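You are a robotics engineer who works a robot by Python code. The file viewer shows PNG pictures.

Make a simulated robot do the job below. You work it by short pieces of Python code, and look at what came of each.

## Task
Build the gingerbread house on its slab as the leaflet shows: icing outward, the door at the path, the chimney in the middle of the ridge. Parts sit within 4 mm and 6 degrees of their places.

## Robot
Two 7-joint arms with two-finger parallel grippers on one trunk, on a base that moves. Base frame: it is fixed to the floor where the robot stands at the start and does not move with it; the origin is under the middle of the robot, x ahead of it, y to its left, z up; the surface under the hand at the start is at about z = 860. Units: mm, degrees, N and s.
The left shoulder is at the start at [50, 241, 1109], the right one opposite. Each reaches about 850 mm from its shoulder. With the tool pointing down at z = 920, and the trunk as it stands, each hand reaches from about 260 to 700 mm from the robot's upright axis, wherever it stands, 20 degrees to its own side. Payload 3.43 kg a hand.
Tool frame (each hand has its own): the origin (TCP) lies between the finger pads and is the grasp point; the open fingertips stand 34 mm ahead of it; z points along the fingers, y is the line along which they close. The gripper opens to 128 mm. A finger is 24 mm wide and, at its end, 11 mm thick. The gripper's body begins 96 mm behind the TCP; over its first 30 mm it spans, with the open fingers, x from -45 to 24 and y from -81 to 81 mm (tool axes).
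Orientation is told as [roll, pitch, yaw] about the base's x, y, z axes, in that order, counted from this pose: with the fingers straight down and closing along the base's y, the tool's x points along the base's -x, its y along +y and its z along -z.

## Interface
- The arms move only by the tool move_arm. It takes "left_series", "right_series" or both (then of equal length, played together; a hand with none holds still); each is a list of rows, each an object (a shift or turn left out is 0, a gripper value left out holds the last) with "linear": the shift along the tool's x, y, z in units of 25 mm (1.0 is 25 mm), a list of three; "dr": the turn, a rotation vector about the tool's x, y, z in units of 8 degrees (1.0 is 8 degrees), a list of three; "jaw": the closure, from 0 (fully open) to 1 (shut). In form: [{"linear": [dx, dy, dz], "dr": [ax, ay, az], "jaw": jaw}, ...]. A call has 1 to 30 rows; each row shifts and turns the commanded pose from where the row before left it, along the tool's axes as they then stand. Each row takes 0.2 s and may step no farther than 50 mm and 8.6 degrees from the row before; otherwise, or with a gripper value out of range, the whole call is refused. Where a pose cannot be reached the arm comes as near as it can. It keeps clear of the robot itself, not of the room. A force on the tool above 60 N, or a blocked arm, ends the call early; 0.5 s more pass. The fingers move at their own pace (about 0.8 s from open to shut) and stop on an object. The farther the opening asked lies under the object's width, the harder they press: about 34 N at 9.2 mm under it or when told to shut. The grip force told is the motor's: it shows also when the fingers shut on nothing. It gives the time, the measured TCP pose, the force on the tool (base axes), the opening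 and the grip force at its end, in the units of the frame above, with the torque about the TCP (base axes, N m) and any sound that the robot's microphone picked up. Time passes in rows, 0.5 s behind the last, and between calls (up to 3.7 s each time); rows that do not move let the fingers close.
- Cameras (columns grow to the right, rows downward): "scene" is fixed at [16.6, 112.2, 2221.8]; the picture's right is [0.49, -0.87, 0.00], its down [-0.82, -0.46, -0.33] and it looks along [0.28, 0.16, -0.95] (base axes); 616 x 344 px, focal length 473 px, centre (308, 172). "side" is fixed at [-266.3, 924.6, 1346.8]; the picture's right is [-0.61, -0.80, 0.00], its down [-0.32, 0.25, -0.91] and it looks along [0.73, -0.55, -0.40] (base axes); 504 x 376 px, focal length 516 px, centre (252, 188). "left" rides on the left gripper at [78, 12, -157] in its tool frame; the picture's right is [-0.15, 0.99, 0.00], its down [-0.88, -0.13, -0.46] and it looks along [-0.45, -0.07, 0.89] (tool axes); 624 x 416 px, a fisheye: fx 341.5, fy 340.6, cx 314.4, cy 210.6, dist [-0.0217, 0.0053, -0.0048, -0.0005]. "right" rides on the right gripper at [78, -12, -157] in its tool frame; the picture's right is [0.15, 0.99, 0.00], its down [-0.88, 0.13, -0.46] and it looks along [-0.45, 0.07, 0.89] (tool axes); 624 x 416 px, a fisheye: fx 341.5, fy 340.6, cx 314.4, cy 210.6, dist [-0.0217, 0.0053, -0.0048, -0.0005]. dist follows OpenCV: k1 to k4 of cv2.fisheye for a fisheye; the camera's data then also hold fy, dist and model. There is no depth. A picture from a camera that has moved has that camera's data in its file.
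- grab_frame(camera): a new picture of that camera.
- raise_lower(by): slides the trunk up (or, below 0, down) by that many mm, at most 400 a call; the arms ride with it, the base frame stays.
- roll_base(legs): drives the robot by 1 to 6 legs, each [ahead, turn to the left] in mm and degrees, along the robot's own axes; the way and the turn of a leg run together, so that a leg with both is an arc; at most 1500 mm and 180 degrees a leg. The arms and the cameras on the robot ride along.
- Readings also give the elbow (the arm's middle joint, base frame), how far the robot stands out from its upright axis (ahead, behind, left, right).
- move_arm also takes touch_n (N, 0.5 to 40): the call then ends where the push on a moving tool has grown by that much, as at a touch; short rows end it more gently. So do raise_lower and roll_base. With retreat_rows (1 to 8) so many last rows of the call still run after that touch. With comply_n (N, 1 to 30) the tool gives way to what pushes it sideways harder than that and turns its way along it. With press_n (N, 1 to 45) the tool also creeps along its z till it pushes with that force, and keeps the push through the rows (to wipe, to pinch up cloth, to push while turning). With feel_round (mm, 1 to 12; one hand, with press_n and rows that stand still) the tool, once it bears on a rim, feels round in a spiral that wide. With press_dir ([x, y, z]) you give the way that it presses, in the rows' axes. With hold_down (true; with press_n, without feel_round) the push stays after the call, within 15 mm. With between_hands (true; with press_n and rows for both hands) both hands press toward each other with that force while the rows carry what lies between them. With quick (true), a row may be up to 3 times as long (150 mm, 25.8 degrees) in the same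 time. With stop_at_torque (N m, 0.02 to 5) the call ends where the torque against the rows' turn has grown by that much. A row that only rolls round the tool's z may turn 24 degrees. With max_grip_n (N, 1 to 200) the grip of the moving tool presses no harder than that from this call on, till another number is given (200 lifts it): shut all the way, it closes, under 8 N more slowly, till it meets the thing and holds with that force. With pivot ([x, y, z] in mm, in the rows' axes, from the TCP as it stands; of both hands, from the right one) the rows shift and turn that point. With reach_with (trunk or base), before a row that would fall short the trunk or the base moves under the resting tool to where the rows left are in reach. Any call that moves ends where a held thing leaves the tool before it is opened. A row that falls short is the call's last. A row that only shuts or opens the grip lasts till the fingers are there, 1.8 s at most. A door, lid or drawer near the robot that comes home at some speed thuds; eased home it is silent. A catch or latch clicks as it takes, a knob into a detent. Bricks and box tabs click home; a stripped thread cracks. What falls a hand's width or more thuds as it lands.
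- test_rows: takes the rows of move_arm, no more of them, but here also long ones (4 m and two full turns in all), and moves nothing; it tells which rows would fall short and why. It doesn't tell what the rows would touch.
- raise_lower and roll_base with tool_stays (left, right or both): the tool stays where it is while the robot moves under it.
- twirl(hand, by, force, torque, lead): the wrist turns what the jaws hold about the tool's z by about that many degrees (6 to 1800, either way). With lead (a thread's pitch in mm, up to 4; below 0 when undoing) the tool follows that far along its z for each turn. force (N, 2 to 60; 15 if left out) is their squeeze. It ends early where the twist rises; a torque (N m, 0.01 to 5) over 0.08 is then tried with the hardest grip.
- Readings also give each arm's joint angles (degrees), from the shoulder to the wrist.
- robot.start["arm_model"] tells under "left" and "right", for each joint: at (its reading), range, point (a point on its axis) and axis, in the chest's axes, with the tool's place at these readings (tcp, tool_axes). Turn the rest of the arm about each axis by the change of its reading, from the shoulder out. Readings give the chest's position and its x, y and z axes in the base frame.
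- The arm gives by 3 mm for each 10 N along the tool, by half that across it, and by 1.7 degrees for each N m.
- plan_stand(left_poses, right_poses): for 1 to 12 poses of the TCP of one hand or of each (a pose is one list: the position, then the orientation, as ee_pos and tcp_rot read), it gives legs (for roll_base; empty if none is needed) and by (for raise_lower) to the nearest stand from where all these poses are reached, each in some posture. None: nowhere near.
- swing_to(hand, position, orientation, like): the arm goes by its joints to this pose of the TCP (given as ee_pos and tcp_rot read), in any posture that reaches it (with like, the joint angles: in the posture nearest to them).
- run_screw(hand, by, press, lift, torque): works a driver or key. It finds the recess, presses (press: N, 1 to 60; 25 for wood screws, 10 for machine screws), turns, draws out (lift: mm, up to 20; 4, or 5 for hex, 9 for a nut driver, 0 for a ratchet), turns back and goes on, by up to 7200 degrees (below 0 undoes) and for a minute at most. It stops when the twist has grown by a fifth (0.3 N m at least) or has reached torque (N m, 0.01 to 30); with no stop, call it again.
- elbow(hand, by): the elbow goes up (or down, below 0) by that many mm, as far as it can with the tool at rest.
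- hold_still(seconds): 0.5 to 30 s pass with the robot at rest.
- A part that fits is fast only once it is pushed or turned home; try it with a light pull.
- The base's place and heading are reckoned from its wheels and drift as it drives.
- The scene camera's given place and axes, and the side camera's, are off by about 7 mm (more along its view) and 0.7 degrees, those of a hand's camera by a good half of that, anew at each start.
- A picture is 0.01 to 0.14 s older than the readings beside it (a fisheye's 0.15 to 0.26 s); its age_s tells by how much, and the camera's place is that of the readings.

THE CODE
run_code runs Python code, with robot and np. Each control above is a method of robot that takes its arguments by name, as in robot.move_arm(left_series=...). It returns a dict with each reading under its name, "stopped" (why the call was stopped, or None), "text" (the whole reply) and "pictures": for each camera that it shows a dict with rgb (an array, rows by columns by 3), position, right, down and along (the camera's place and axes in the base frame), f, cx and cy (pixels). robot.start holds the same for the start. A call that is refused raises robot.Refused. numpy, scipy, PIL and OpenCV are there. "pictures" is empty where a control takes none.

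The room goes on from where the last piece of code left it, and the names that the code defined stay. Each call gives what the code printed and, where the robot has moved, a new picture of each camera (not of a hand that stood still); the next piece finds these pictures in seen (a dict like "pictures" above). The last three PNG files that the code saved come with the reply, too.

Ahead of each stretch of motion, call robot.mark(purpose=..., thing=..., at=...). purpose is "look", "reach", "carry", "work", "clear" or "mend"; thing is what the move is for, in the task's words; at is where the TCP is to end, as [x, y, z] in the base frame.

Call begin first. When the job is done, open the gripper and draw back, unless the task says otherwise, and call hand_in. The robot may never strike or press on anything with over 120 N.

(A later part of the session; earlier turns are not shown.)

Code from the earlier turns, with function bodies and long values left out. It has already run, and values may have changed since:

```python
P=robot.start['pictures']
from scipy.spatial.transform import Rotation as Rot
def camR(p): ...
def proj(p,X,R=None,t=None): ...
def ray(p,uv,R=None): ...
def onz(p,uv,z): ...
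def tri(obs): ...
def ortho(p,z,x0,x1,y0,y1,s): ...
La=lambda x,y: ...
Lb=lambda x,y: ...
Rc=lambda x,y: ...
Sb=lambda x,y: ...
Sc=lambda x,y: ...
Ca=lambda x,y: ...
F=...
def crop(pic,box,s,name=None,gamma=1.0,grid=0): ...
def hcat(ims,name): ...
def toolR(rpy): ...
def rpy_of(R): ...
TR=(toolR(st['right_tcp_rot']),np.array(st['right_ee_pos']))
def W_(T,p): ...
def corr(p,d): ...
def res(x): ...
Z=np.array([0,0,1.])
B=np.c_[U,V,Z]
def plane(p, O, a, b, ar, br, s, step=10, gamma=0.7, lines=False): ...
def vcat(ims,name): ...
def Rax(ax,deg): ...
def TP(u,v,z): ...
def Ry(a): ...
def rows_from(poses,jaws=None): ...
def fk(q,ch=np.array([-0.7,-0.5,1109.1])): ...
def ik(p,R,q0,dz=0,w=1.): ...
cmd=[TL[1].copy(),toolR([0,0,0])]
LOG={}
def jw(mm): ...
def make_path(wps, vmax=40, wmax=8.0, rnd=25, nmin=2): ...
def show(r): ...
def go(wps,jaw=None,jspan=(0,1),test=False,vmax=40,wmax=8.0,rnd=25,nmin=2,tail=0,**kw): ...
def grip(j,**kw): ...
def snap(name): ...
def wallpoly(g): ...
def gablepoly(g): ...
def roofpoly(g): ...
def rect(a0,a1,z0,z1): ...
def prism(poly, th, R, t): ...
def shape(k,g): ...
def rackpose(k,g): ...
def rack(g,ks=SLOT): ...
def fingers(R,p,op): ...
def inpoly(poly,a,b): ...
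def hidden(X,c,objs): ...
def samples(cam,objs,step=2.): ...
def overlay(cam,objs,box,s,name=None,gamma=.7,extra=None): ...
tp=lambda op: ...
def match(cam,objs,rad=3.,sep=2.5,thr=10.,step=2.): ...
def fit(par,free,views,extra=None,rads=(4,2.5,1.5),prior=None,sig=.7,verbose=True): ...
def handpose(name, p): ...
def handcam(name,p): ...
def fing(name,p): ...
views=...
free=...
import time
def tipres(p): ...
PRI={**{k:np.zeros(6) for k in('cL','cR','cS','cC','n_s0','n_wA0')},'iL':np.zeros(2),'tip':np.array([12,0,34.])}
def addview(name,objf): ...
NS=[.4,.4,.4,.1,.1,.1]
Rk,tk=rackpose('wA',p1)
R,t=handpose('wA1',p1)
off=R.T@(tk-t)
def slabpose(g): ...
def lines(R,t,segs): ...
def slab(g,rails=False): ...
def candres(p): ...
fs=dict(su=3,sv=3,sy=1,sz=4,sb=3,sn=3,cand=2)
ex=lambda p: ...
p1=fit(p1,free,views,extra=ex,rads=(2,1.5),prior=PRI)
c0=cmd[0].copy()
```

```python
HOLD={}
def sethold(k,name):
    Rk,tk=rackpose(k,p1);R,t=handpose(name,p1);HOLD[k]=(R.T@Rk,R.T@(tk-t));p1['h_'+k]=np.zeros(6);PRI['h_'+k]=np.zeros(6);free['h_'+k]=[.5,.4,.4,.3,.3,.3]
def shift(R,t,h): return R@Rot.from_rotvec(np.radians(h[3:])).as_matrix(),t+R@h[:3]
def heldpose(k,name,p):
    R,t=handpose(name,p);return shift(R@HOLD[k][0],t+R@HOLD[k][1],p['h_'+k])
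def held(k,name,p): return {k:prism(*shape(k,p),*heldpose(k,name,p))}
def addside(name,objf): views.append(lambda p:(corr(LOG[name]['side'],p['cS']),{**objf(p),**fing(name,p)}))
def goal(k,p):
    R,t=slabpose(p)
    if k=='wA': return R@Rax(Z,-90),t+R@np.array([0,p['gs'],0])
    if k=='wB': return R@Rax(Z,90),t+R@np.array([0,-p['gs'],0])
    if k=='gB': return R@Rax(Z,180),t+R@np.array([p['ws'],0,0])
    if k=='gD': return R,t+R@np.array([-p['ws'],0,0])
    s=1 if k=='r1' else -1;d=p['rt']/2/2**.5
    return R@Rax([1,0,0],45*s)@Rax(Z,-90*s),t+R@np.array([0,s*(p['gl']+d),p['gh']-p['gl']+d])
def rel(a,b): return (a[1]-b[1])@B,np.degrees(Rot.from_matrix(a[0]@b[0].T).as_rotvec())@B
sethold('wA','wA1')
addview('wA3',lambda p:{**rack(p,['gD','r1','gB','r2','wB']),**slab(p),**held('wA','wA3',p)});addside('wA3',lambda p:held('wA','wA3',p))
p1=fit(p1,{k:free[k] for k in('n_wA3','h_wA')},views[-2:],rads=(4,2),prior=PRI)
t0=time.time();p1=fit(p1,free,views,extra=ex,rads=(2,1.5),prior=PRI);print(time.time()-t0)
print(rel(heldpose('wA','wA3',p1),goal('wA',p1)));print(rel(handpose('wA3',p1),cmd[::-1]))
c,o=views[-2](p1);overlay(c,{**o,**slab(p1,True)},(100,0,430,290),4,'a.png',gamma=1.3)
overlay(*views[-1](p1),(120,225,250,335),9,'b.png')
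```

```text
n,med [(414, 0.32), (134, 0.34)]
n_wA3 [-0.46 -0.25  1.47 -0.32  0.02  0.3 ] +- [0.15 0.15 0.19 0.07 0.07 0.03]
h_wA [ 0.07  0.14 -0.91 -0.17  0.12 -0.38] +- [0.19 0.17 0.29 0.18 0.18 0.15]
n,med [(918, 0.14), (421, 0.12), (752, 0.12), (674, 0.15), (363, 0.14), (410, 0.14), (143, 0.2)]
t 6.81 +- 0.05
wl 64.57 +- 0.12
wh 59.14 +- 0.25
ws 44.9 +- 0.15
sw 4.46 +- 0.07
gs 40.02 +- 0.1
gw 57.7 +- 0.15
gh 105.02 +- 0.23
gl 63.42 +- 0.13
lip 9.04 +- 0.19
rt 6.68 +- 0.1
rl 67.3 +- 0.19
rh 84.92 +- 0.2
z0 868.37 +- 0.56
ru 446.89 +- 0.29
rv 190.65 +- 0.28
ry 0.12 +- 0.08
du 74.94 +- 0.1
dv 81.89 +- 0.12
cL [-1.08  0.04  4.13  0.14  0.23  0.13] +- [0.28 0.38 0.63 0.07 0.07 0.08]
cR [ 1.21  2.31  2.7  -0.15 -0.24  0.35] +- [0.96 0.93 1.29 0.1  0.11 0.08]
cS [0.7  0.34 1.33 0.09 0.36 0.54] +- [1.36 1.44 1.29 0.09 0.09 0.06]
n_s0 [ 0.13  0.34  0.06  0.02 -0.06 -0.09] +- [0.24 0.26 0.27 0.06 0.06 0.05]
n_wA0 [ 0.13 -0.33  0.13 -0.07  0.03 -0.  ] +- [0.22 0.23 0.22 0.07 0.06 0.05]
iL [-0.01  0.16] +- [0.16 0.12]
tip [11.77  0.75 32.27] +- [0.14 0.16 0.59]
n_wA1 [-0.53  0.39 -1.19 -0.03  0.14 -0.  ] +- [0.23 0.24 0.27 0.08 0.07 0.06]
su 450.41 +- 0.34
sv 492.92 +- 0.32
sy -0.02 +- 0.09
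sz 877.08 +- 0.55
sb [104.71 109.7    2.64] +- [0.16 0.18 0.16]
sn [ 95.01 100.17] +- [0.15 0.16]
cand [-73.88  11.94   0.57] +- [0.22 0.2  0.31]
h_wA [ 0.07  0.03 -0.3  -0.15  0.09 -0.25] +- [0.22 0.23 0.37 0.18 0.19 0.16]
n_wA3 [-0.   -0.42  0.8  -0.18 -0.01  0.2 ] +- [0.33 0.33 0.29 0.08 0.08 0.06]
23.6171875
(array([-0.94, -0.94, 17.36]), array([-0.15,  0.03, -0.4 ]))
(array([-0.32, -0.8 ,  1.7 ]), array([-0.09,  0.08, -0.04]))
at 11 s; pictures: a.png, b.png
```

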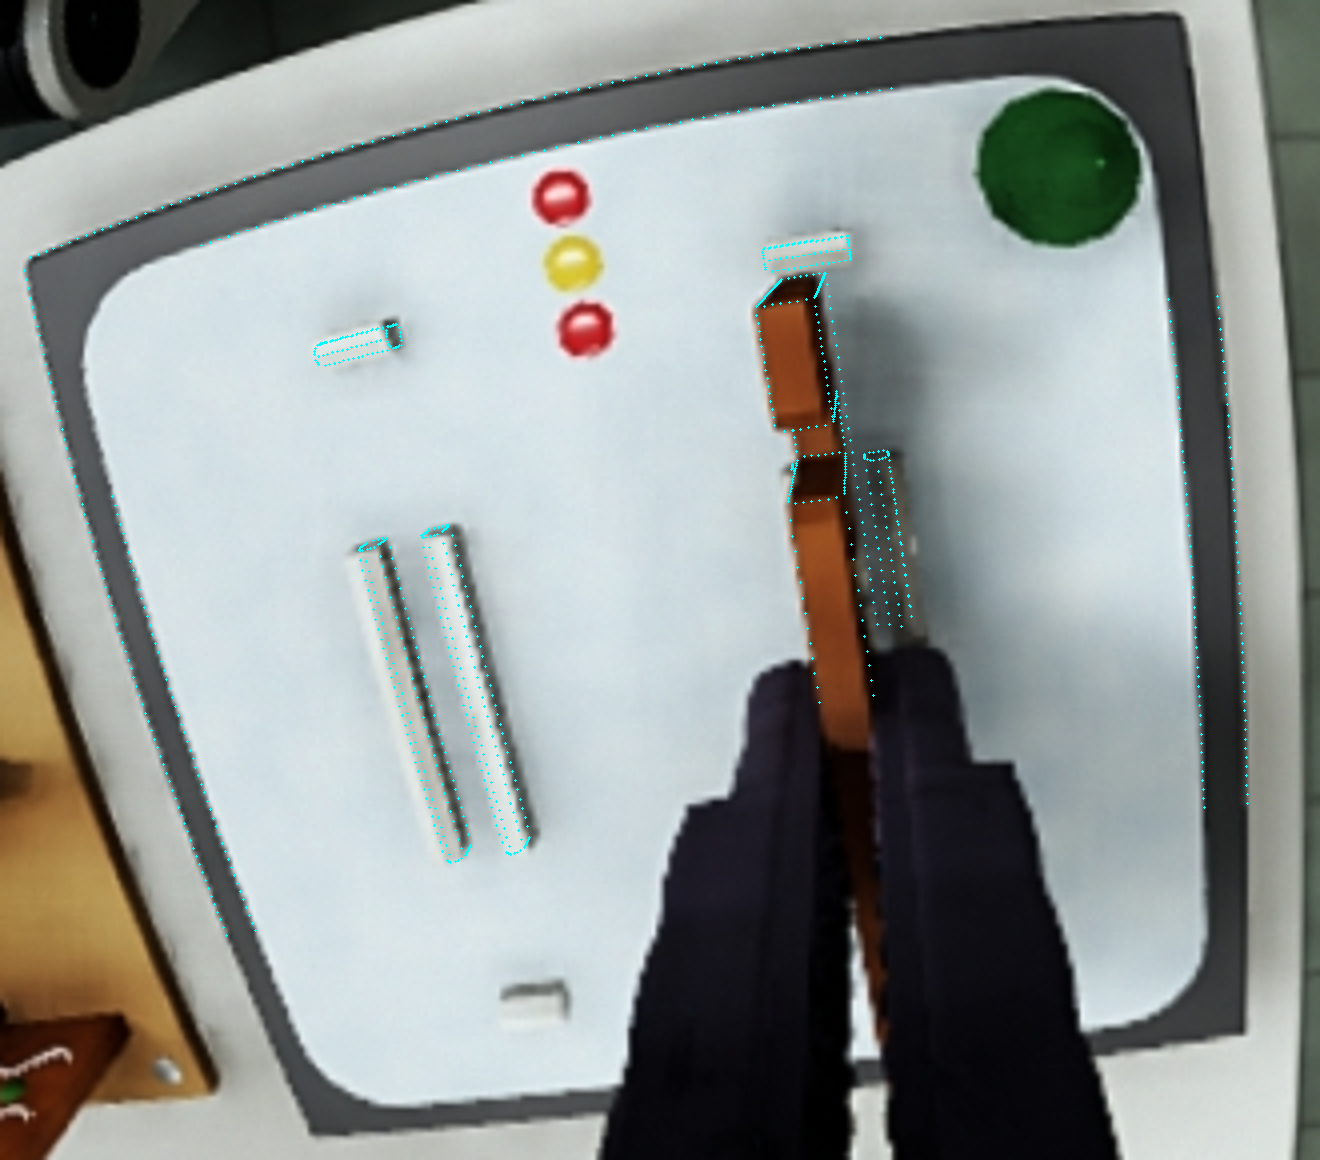

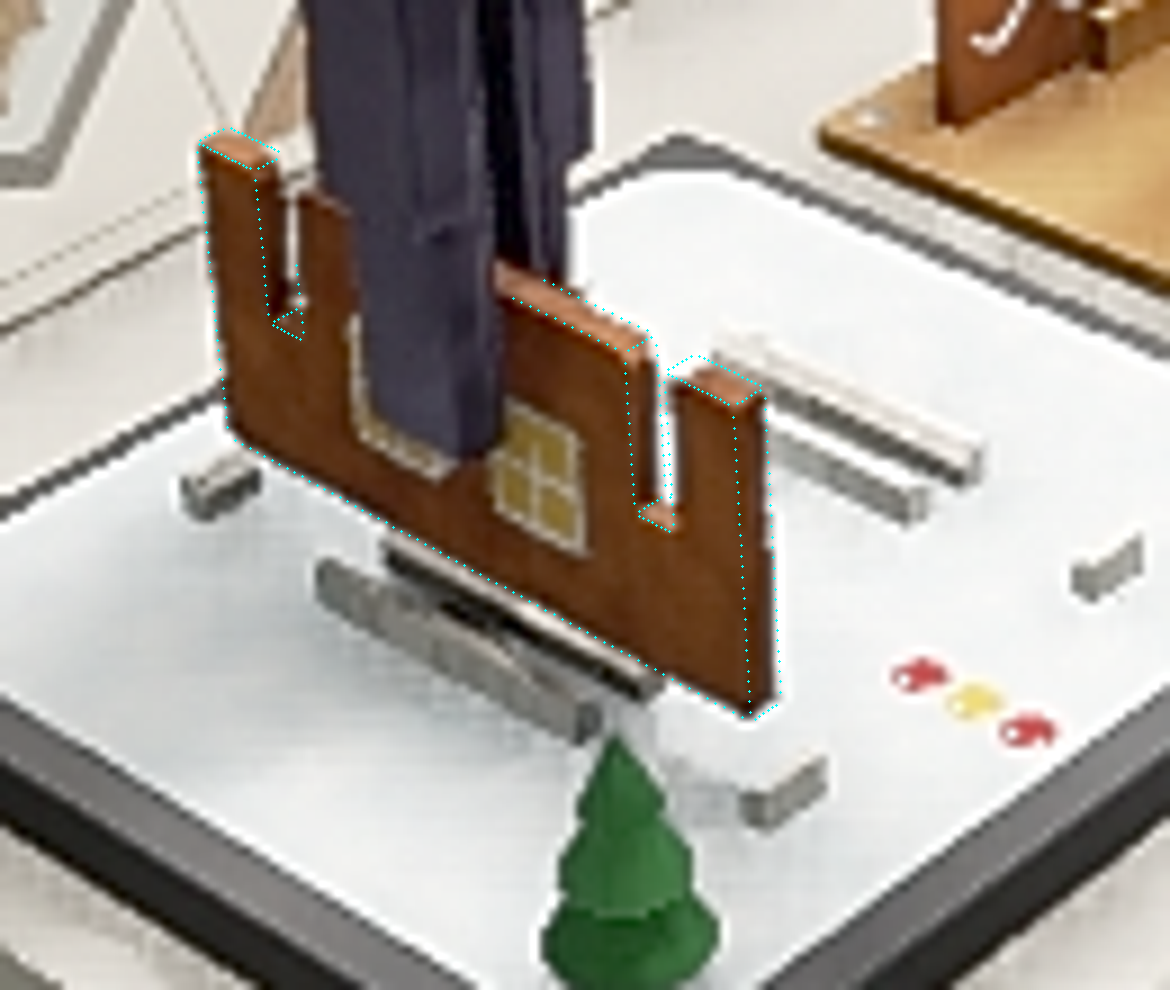

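```python
c0=cmd[0]+TP(.9,.85,0);Rn=Rax(Z,.3)@cmd[1]
r=go([(c0-[0,0,6],Rn),(c0-[0,0,21.5],Rn)],vmax=3,rnd=1,touch_n=4)
print(r['text']);snap('wA4')
```

```text
9 rows: every row is in reach
t 12.9 stop stopped in row 9 (left hand): the force on the tool changed by as much as was asked; the commanded pose now lies on the row's line, as far along as the tool got uvz [451.24 534.11 943.4 ] err [-0.16  0.66  6.9 ] rot err [ 0.1   0.   -0.05] F [ 0.37 -0.18  1.1 ] M [ 0.    0.01 -0.01] open 4.9 21.3 q [26.5, 105.1, -29.5, 86.3, 103.6, -88.9, 2.0] chest [0.7, -0.1, 1108.8] [1.9, -1.5, 0.0]
["left joints allow a turn about the tool's z of: [170.0, -200.0]", "stopped in row 9 (left hand): the force on the tool changed by as much as was asked; the commanded pose now lies on the row's line, as far along as the tool got"]
time: 12.9
left_ee_pos: [324.4, 619.4, 943.4]
left_tcp_rot: [0.1, 0.0, 12.8]
left_wrist_force: [0.4, -0.1, 1.1]
left_wrist_torque: [0.0, 0.01, -0.01]
left_opening: 4.9
left_gripper_force: 21.3
left_joint angles: [26.5, 105.1, -29.5, 86.3, 103.6, -88.9, 2.0]
left_elbow: [31.5, 542.8, 1178.0]
right_ee_pos: [303.2, 19.9, 1194.3]
right_tcp_rot: [-0.2, 0.0, 0.0]
right_wrist_force: [0.3, -0.3, 0.7]
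right_wrist_torque: [-0.02, -0.01, 0.02]
right_opening: 128.0
right_gripper_force: 0.1
right_joint angles: [124.9, 4.5, -67.9, 82.2, -55.1, 115.1, -87.3]
right_elbow: [297.0, -249.6, 1292.4]
left joints allow a turn about the tool's z of: [170.0, -200.0]
trunk travel left (down, up): [-281.0, 121.0]
robot x, y, heading: [1.9, -1.5, 0.0]
stands out: [372.0, 280.0, 688.0, 312.0]
chest position: [0.7, -0.1, 1108.8]
chest axes: [[1.0, 0.0, 0.0], [0.0, 1.0, 0.0001], [0.0, -0.0001, 1.0]]
stopped in row 9 (left hand): the force on the tool changed by as much as was asked; the commanded pose now lies on the row's line, as far along as the tool got
wA4 [  77.01   11.1  -155.68] [ 0.14  0.09 -0.03]
at 13 s; pictures: scene, left, side
```

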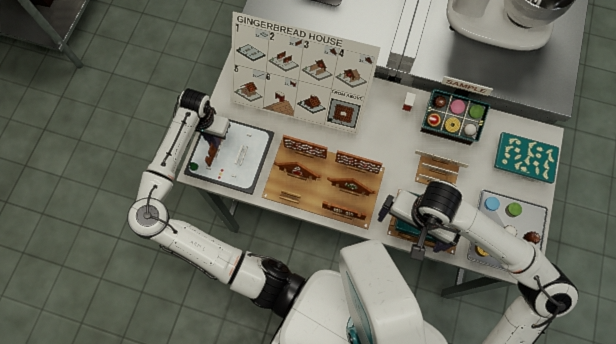

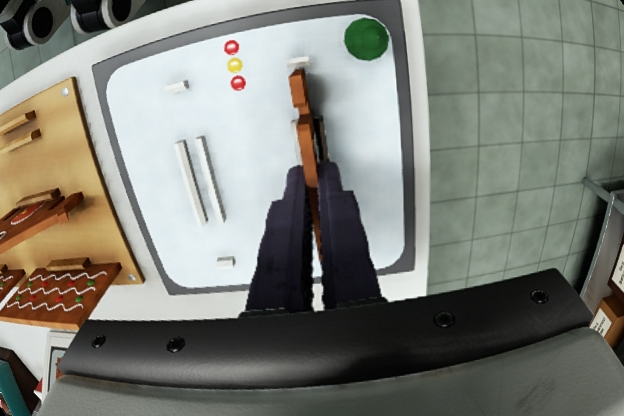

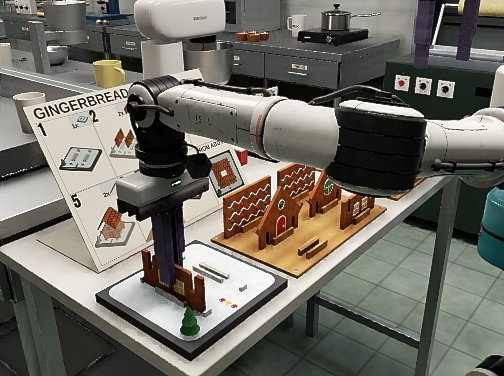

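```python
cmd[0]=np.array([c0[0],c0[1],943.0])
addview('wA4',lambda p:{**rack(p,['gD','r1','gB','r2','wB']),**slab(p),**held('wA','wA4',p)});addside('wA4',lambda p:held('wA','wA4',p))
p1=fit(p1,{k:free[k] for k in('n_wA4',)},views[-2:],rads=(4,2),prior=PRI)
print(rel(heldpose('wA','wA4',p1),goal('wA',p1)));print(rel(handpose('wA4',p1),cmd[::-1]))
c,o=views[-2](p1);crop(c,(270,45,350,175),9,'a.png',gamma=.9)
crop(LOG['wA4']['side'],(120,225,250,335),9,'b.png',gamma=.8)
```

```text
n,med [(380, 0.14), (106, 0.44)]
n_wA4 [ 0.39 -0.94 -0.55  0.1  -0.   -0.04] +- [0.12 0.13 0.15 0.07 0.07 0.03]
(array([ 0.57,  0.65, -0.19]), array([ 0.21,  0.04, -0.09]))
(array([ 0.3 , -0.46, -0.85]), array([ 0.27,  0.09, -0.03]))
at 13 s; pictures: a.png, b.png
```

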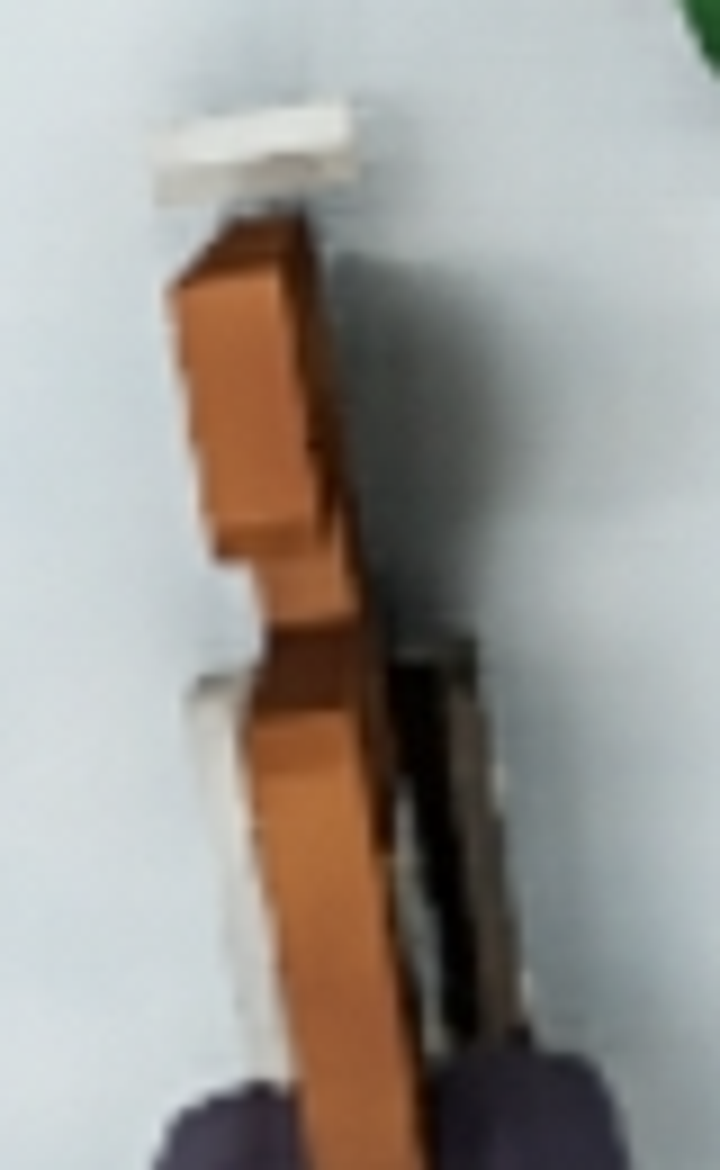

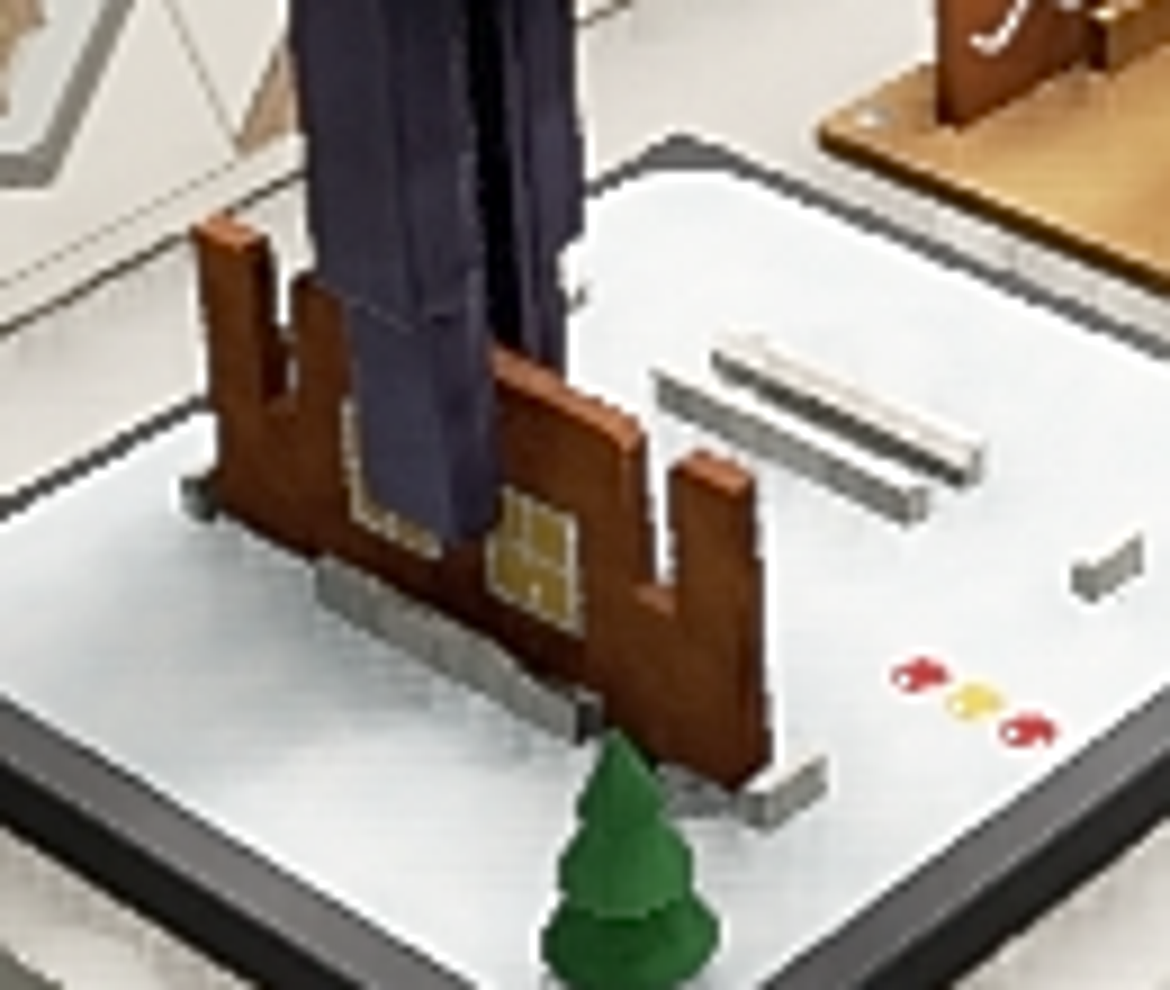

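```python
fl=lambda v:[float(x) for x in v]
robot.mark(purpose='clear',thing='first side wall',at=fl(cmd[0]+[0,0,42]))
grip(jw(24))
Rk,tk=rackpose('wB',p1);tg=tk+[0,0,64.5];print(tg@B)
robot.mark(purpose='reach',thing='second side wall',at=fl(tg))
r=go([(cmd[0]+[0,0,55],cmd[1]),(TP(385,400,1010),Ry(-30)),(tg+[0,0,60],Ry(-89.9)),(tg,Ry(-89.9))],jaw=jw(36),jspan=(.2,.6),vmax=34,wmax=7,rnd=20)
snap('wB1')
```

```text
t 13.7 stop None uvz [451.14 534.13 943.3 ] err [-0.26  0.68  0.3 ] rot err [ 0.1   0.   -0.05] F [ 0.36  0.23 -0.9 ] M [-0.01 -0.01  0.02] open 24.3 0.1 q [26.5, 105.1, -29.5, 86.3, 103.6, -88.9, 2.0] chest [0.7, 0.0, 1108.9] [1.9, -1.5, 0.0]
["left joints allow a turn about the tool's z of: [170.0, -200.0]"]
[372.13 108.6  932.87]
18 rows: every row is in reach
t 17.8 stop None uvz [373.5  109.87 933.8 ] err [1.37 1.27 0.93] rot err [-0.1  -0.    0.05] F [ 0.84 -0.39 -0.2 ] M [-0.04  0.02 -0.02] open 35.2 0.0 q [-41.2, 137.6, 48.1, 128.5, 115.5, -66.6, -9.6] chest [0.8, 0.0, 1109.2] [1.9, -1.5, 0.0]
["left joints allow a turn about the tool's z of: [170.0, -190.0]"]
wB1 [  77.2    11.92 -156.23] [0.02 0.19 0.12]
at 18 s; pictures: scene, left, side
```

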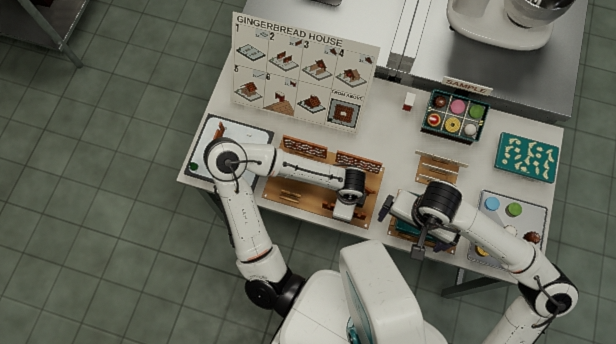

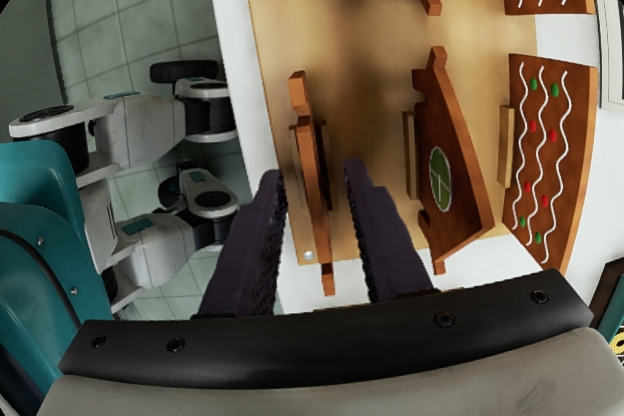

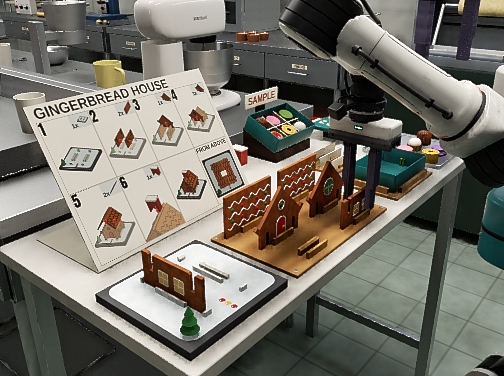

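```python
addview('wB1',lambda p:rack(p,['gD','r1','gB','r2','wB']))
p1=fit(p1,{k:free[k] for k in('n_wB1',)},views[-1:],rads=(4,2),prior=PRI)
p1=fit(p1,free,views,extra=ex,rads=(2,1.5),prior=PRI)
Rk,tk=rackpose('wB',p1);R,t=handpose('wB1',p1);off=R.T@(tk-t);print(off,rel((R,t),cmd[::-1]))
```

```text
n,med [(267, 0.16)]
n_wB1 [-1.48 -0.32  0.82  0.06 -0.08 -0.  ] +- [0.06 0.11 0.14 0.08 0.06 0.06]
n,med [(920, 0.14), (422, 0.12), (761, 0.13), (655, 0.14), (364, 0.13), (405, 0.16), (142, 0.25), (369, 0.12), (110, 0.28), (254, 0.13)]
t 6.77 +- 0.04
wl 64.58 +- 0.11
wh 59.26 +- 0.24
ws 44.92 +- 0.12
sw 4.47 +- 0.06
gs 39.99 +- 0.09
gw 57.71 +- 0.13
gh 105.15 +- 0.2
gl 63.45 +- 0.12
lip 9.01 +- 0.16
rt 6.69 +- 0.09
rl 67.32 +- 0.18
rh 85.04 +- 0.17
z0 868.02 +- 0.52
ru 447.4 +- 0.22
rv 190.89 +- 0.21
ry 0.24 +- 0.06
du 74.93 +- 0.08
dv 81.88 +- 0.1
cL [-1.57  0.2   4.18  0.17  0.34  0.07] +- [0.22 0.34 0.56 0.06 0.05 0.06]
cR [ 0.87  3.1   3.36 -0.15 -0.17  0.25] +- [0.9  0.88 1.27 0.1  0.11 0.06]
cS [2.19 0.25 1.05 0.08 0.24 0.5 ] +- [1.12 1.38 1.08 0.09 0.07 0.06]
n_s0 [ 0.23  0.38  0.06  0.01 -0.08 -0.06] +- [0.23 0.25 0.26 0.05 0.06 0.04]
n_wA0 [ 0.35 -0.32  0.04 -0.05 -0.01  0.01] +- [0.2  0.22 0.21 0.06 0.06 0.05]
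iL [0.02 0.13] +- [0.14 0.11]
tip [11.75  0.72 32.24] +- [0.14 0.15 0.56]
n_wA1 [-0.34  0.41 -1.3  -0.01  0.12  0.02] +- [0.2  0.23 0.23 0.07 0.07 0.06]
su 450.28 +- 0.28
sv 493.25 +- 0.26
sy 0.12 +- 0.07
sz 876.99 +- 0.51
sb [104.78 109.81   2.67] +- [0.14 0.15 0.15]
sn [ 95.01 100.26] +- [0.13 0.14]
cand [-73.9   11.95   0.51] +- [0.21 0.2  0.31]
h_wA [ 0.25  0.09 -0.25 -0.19  0.15 -0.13] +- [0.18 0.2  0.37 0.16 0.15 0.13]
n_wA3 [-0.26  0.11  0.83 -0.26 -0.    0.21] +- [0.26 0.27 0.24 0.07 0.08 0.05]
n_wA4 [ 0.16 -0.52 -0.33  0.09  0.02 -0.03] +- [0.26 0.26 0.25 0.07 0.08 0.05]
n_wB1 [-0.66 -0.13  0.63  0.04 -0.02 -0.  ] +- [0.29 0.3  0.24 0.09 0.07 0.07]
[-0.82 -0.56 66.08] (array([1.07, 0.98, 1.23]), array([-0.05, -0.15,  0.06]))
at 18 s; pictures: none, as the robot has not moved
```

```python
sethold('wB','wB1')
r=grip(1.0,max_grip_n=20)
assert 3.5<r['left_opening']<8
robot.mark(purpose='carry',thing='second side wall',at=fl(TP(450,453.3,943)))
r=go([(cmd[0]+[0,0,34],cmd[1]),(TP(362,320,990),Ry(-48)),(TP(392,425,990),Ry(-14)),(TP(448,452,982),Ry(0.1)),(TP(449.9,453.3,957),Ry(0.1))],vmax=34,wmax=7,rnd=16)
snap('wB3')
```

```text
t 19.3 stop None uvz [373.42 109.99 933.8 ] err [1.3  1.39 0.93] rot err [-0.2  -0.1   0.05] F [ 0.1  -0.02 -0.5 ] M [-0.02 -0.03  0.02] open 5.3 26.4 q [-41.2, 137.6, 48.1, 128.5, 115.5, -66.6, -9.7] chest [0.7, 0.0, 1109.2] [1.9, -1.5, 0.0]
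["left joints allow a turn about the tool's z of: [170.0, -190.0]"]
17 rows: every row is in reach
t 23.4 stop None uvz [450.47 454.27 954.9 ] err [ 0.57  0.97 -2.1 ] rot err [ 0.3  -0.2   0.05] F [-0.59  0.13  0.5 ] M [ 0.01 -0.01 -0.01] open 5.3 20.8 q [-61.5, 86.6, 78.0, 99.4, 90.8, -106.6, 18.8] chest [-0.5, 0.6, 1109.6] [1.9, -1.5, 0.0]
["left joints allow a turn about the tool's z of: [190.0, -150.0]"]
wB3 [  76.72   11.37 -157.41] [ 0.11 -0.06  0.25]
at 23 s; pictures: scene, left, side
```

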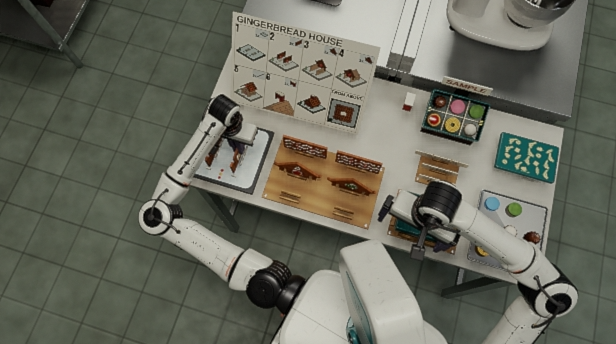

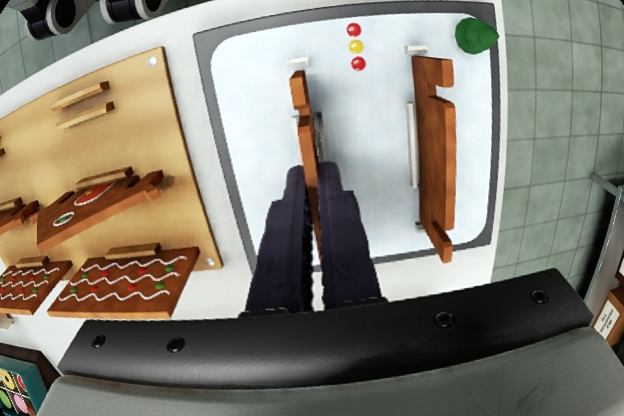

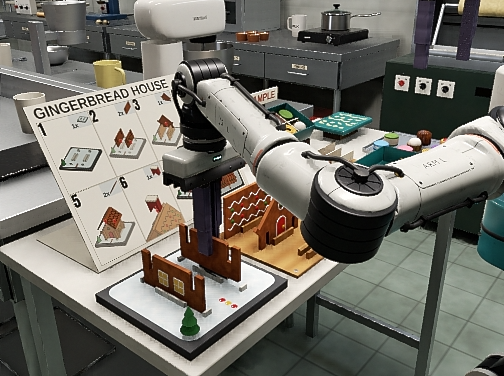

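```python
def wshift(R,t,h): return Rot.from_rotvec(np.radians(B@h[3:])).as_matrix()@R,t+B@h[:3]
def ppose(k,p): return wshift(*goal(k,p),p['p_'+k])
def placed(p,ks): return {k:prism(*shape(k,p),*ppose(k,p)) for k in ks}
def setplaced(k,s): p1['p_'+k]=np.zeros(6);PRI['p_'+k]=np.zeros(6);free['p_'+k]=s
setplaced('wA',[1,1,.2,.1,.1,.5])
NS=[.6,.6,.8,.12,.12,.12]
addview('wB3',lambda p:{**rack(p,['gD','r1','gB','r2']),**slab(p),**placed(p,['wA']),**held('wB','wB3',p)});addside('wB3',lambda p:{**slab(p),**placed(p,['wA']),**held('wB','wB3',p)})
p1=fit(p1,{k:free[k] for k in('n_wB3','h_wB','p_wA')},views[-2:],rads=(4,2,1.5),prior=PRI)
print(rel(heldpose('wB','wB3',p1),goal('wB',p1)));print(rel(handpose('wB3',p1),cmd[::-1]))
c,o=views[-2](p1);overlay(c,{**o,**slab(p1,True)},(180,0,510,290),4,'a.png',gamma=1.)
```

```text
n,med [(602, 0.17), (455, 0.19)]
n_wB3 [ 0.31 -0.12  3.42 -0.02  0.09 -0.03] +- [0.1  0.12 0.1  0.05 0.06 0.02]
h_wB [ 0.49  0.16 -1.34 -0.1  -0.03 -0.17] +- [0.18 0.17 0.3  0.18 0.17 0.15]
p_wA [0.4  0.35 0.46 0.03 0.01 0.12] +- [0.15 0.12 0.13 0.09 0.09 0.11]
(array([ 1.35,  0.94, 14.1 ]), array([ 0.22, -0.09, -0.2 ]))
(array([1.11, 0.56, 1.52]), array([ 0.35, -0.04, -0.09]))
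at 23 s; pictures: a.png
```

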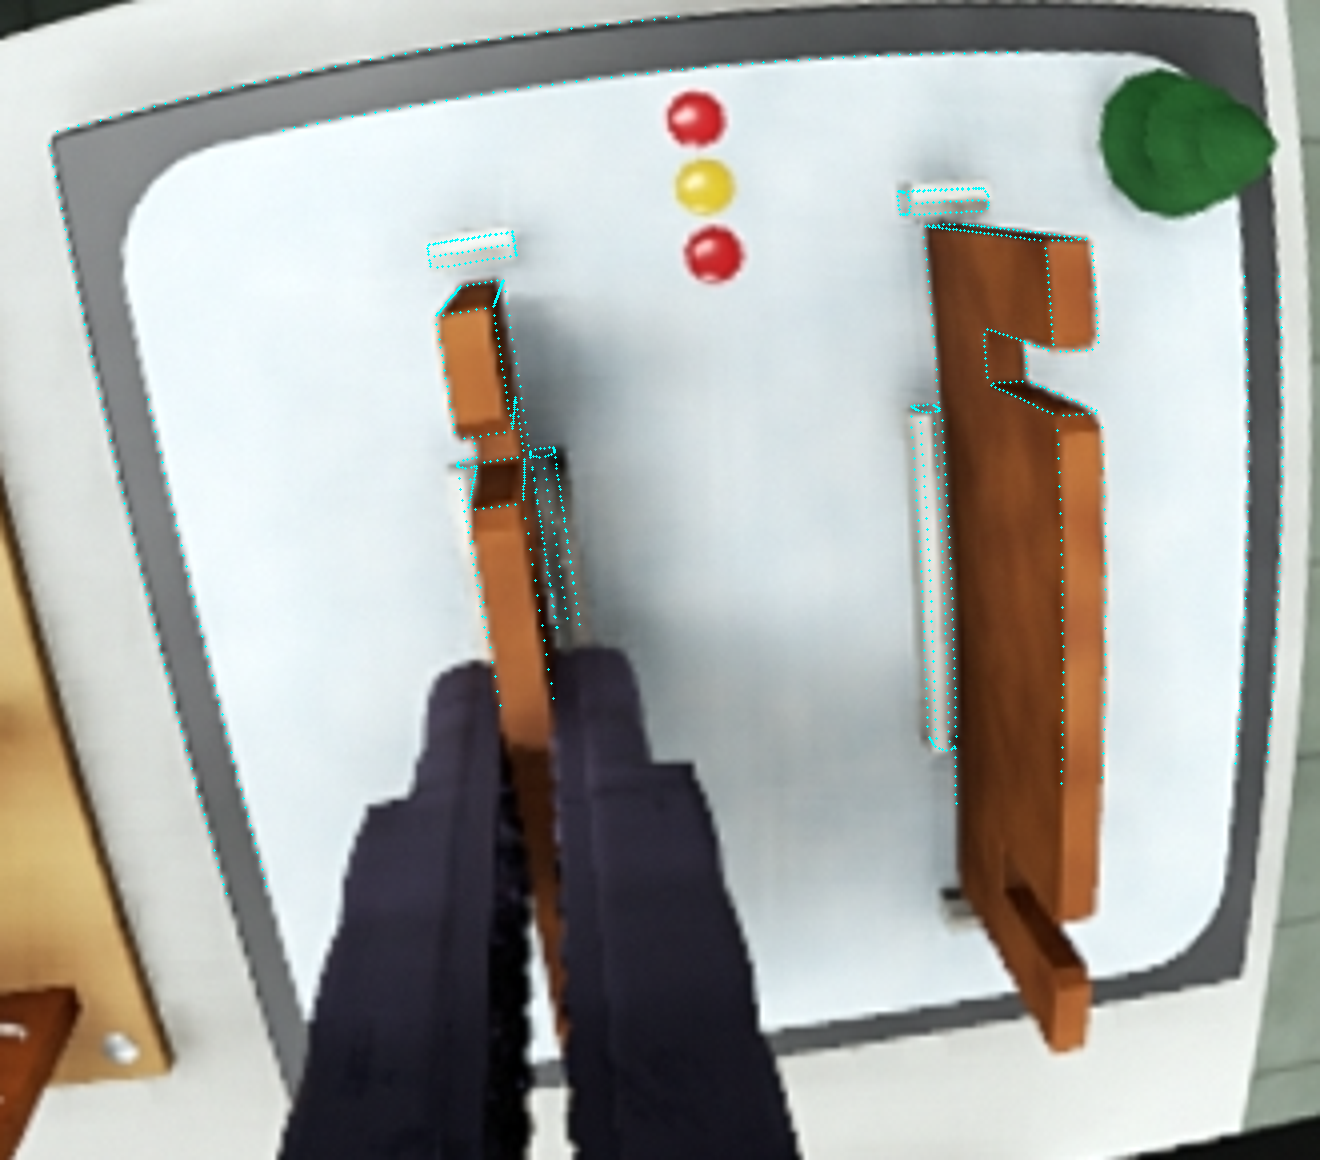

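```python
NS=[1.2,1.2,2,.2,.2,.2]
for k in free:
    if k.startswith('n_'): free[k]=NS
p1=fit(p1,{k:free[k] for k in('n_wB3','h_wB','p_wA')},views[-2:],rads=(2,1.5),prior=PRI)
d,a=rel(heldpose('wB','wB3',p1),goal('wB',p1));print(d,a)
c0=cmd[0]+TP(p1['p_wA'][0]-d[0],.2-d[1],0);Rn=Rax(Z,-a[2])@cmd[1]
r=go([(c0-[0,0,4],Rn),(c0-[0,0,18.5],Rn)],vmax=3,rnd=1,touch_n=4)
snap('wB4')
addview('wB4',lambda p:{**rack(p,['gD','r1','gB','r2']),**slab(p),**placed(p,['wA']),**held('wB','wB4',p)});addside('wB4',lambda p:{**slab(p),**placed(p,['wA']),**held('wB','wB4',p)})
p1=fit(p1,{k:free[k] for k in('n_wB4',)},views[-2:],rads=(4,2,1.5),prior=PRI)
print(rel(heldpose('wB','wB4',p1),goal('wB',p1)));print(rel(handpose('wB4',p1),(Rn,c0)))
```

```text
n,med [(600, 0.16), (458, 0.2)]
n_wB3 [ 0.34 -0.13  3.47 -0.01  0.11 -0.04] +- [0.11 0.13 0.1  0.05 0.07 0.02]
h_wB [ 0.51  0.16 -1.4  -0.1  -0.04 -0.16] +- [0.18 0.17 0.3  0.18 0.17 0.15]
p_wA [0.43 0.35 0.46 0.03 0.01 0.11] +- [0.16 0.12 0.13 0.09 0.09 0.11]
[ 1.36  0.95 14.09] [ 0.23 -0.07 -0.19]
8 rows: every row is in reach
t 25.2 stop stopped in row 7 (left hand): the force on the tool changed by as much as was asked; the commanded pose now lies on the row's line, as far along as the tool got uvz [450.24 452.78 944.6 ] err [1.27 0.23 6.1 ] rot err [ 0.2  -0.2  -0.24] F [ 0.49 -0.11  0.9 ] M [ 0.01  0.02 -0.04] open 5.3 20.6 q [-50.8, 85.5, 66.3, 100.4, 89.7, -105.6, 19.0] chest [-0.5, 0.5, 1109.5] [1.9, -1.5, 0.0]
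["left joints allow a turn about the tool's z of: [190.0, -150.0]", "stopped in row 7 (left hand): the force on the tool changed by as much as was asked; the commanded pose now lies on the row's line, as far along as the tool got"]
wB4 [  78.54   11.66 -154.84] [0.15 0.13 0.3 ]
n,med [(565, 0.14), (412, 0.19)]
n_wB4 [ 0.05 -0.36 -0.63 -0.02 -0.05 -0.12] +- [0.07 0.08 0.09 0.04 0.06 0.02]
(array([ 0.1 , -0.34, -1.63]), array([ 0.22, -0.22, -0.35]))
(array([  0.63,   0.03, -14.16]), array([ 0.34, -0.17, -0.44]))
at 25 s; pictures: scene, left, side
```

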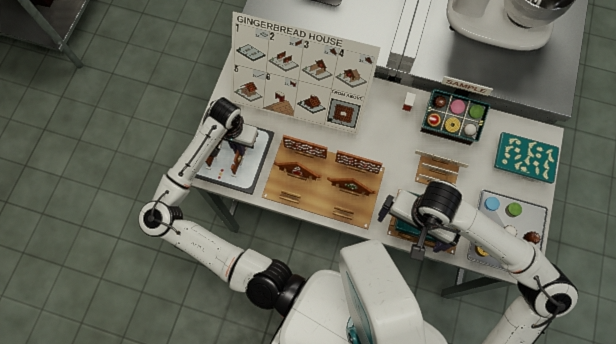

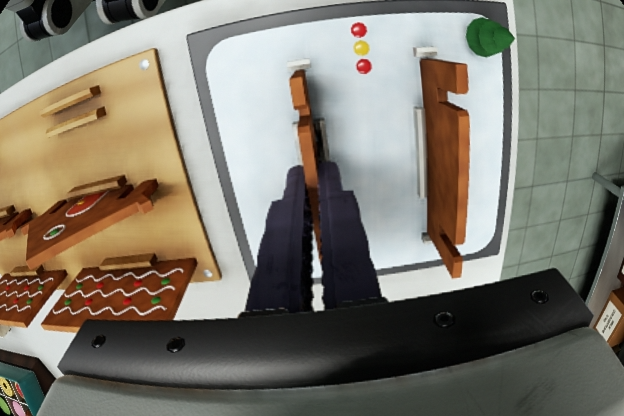

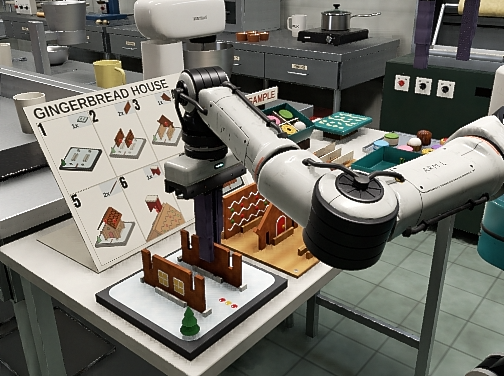

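```python
cmd[0]=np.array([c0[0],c0[1],943.3])
robot.mark(purpose='clear',thing='second side wall',at=fl(cmd[0]+[0,0,42]))
grip(jw(24))
Rk,tk=rackpose('gB',p1);tg=tk+[0,0,95]-TP(.7,.7,.7);print(tg@B)
robot.mark(purpose='reach',thing='back gable',at=fl(tg))
r=go([(cmd[0]+[0,0,55],cmd[1]),(TP(448,370,1030),Ry(-20)),(tg+[0,0,68],Ry(-89.8)),(tg,Ry(-89.8))],jaw=jw(36),jspan=(.2,.6),vmax=34,wmax=7,rnd=20)
snap('gB1')
addview('gB1',lambda p:rack(p,['gD','r1','gB','r2']));setplaced('wB',[1,1,.2,.1,.1,.5]);addside('gB1',lambda p:{**slab(p),**placed(p,['wA','wB'])})
p1=fit(p1,{k:free[k] for k in('n_gB1','p_wB')},views[-2:],rads=(4,2,1.5),prior=PRI)
Rk,tk=rackpose('gB',p1);R,t=handpose('gB1',p1);off=R.T@(tk-t);print(off,rel((R,t),cmd[::-1]))
```

```text
t 25.9 stop None uvz [450.15 452.81 944.5 ] err [1.17 0.26 1.2 ] rot err [ 0.2  -0.1   0.26] F [-0.55 -0.18  0.1 ] M [0.02 0.04 0.  ] open 24.2 0.1 q [-50.8, 85.5, 66.2, 100.4, 89.7, -105.6, 19.5] chest [-0.5, 0.5, 1109.5] [1.9, -1.5, 0.0]
["left joints allow a turn about the tool's z of: [190.0, -150.0]"]
[447.04 108.32 962.32]
19 rows: every row is in reach
t 30.0 stop None uvz [448.27 109.82 962.5 ] err [1.23 1.5  0.18] rot err [ 0.    0.   -0.05] F [-0.91  0.51 -0.2 ] M [-0.03  0.01  0.01] open 35.2 0.0 q [-53.9, 134.8, 62.3, 111.7, 112.9, -81.0, -18.8] chest [-0.3, 0.6, 1110.1] [1.9, -1.5, 0.0]
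["left joints allow a turn about the tool's z of: [150.0, -200.0]"]
gB1 [  78.39   11.51 -155.3 ] [0.02 0.14 0.15]
n,med [(197, 0.19), (476, 0.14)]
n_gB1 [-0.83 -0.78  6.89  0.01 -0.14 -0.05] +- [0.09 0.2  0.22 0.14 0.07 0.06]
p_wB [ 0.69 -1.44  0.1   0.02  0.01  0.37] +- [0.37 0.3  0.19 0.1  0.1  0.19]
[ -0.51  -0.23 100.57] (array([0.47, 1.17, 6.27]), array([ 0.03, -0.26, -0.12]))
at 30 s; pictures: scene, left, side
```

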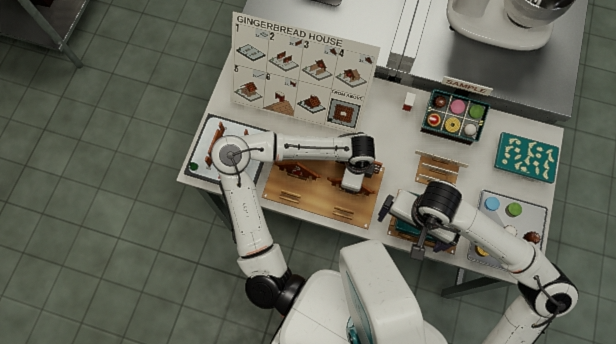

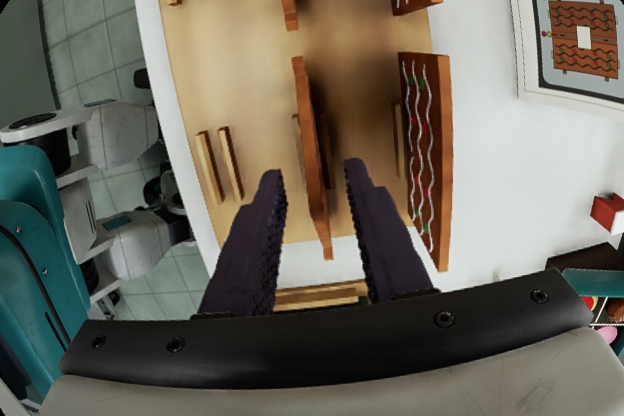

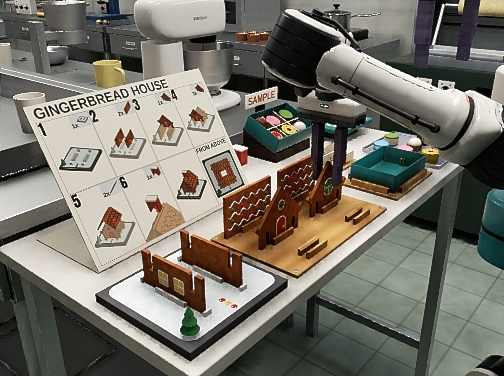

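```python
old=LOG['gB1']['pic'];g=snap('gB1');print(g.keys(),old['position'],LOG['gB1']['pic']['position'],seen['left']['position'],np.abs(old['rgb'].astype(float)-LOG['gB1']['pic']['rgb']).mean())
p1['n_gB1']=np.zeros(6)
overlay(*views[-2](p1),(250,0,480,290),4,'a.png',gamma=.8)
p1=fit(p1,{k:free[k] for k in('n_gB1','p_wB')},views[-2:],rads=(4,2,1.5),prior=PRI)
Rk,tk=rackpose('gB',p1);R,t=handpose('gB1',p1);off=R.T@(tk-t);print(off,rel((R,t),cmd[::-1]))
overlay(*views[-2](p1),(250,0,480,290),4,'b.png',gamma=.8)
hcat([crop(LOG['gB1']['pic'],(520,0,624,110),7),crop(LOG['gB1']['pic'],(570,180,624,250),10)],'c.png')
```

```text
gB1 [  78.39   11.51 -155.3 ] [0.02 0.14 0.15]
dict_keys(['stopped', 'text', 'taken', 'pictures']) [ 407.7  283.6 1117.8] [ 407.7  283.6 1117.8] [ 407.7  283.6 1117.8] 8.201105101495726
n,med [(198, 0.19), (473, 0.14)]
n_gB1 [-0.84 -0.78  6.89  0.01 -0.14 -0.06] +- [0.08 0.2  0.22 0.14 0.07 0.06]
p_wB [ 0.66 -1.44  0.1   0.02  0.01  0.38] +- [0.38 0.3  0.19 0.1  0.1  0.2 ]
[ -0.52  -0.23 100.57] (array([0.46, 1.17, 6.27]), array([ 0.03, -0.27, -0.12]))
at 30 s; pictures: a.png, b.png, c.png
```

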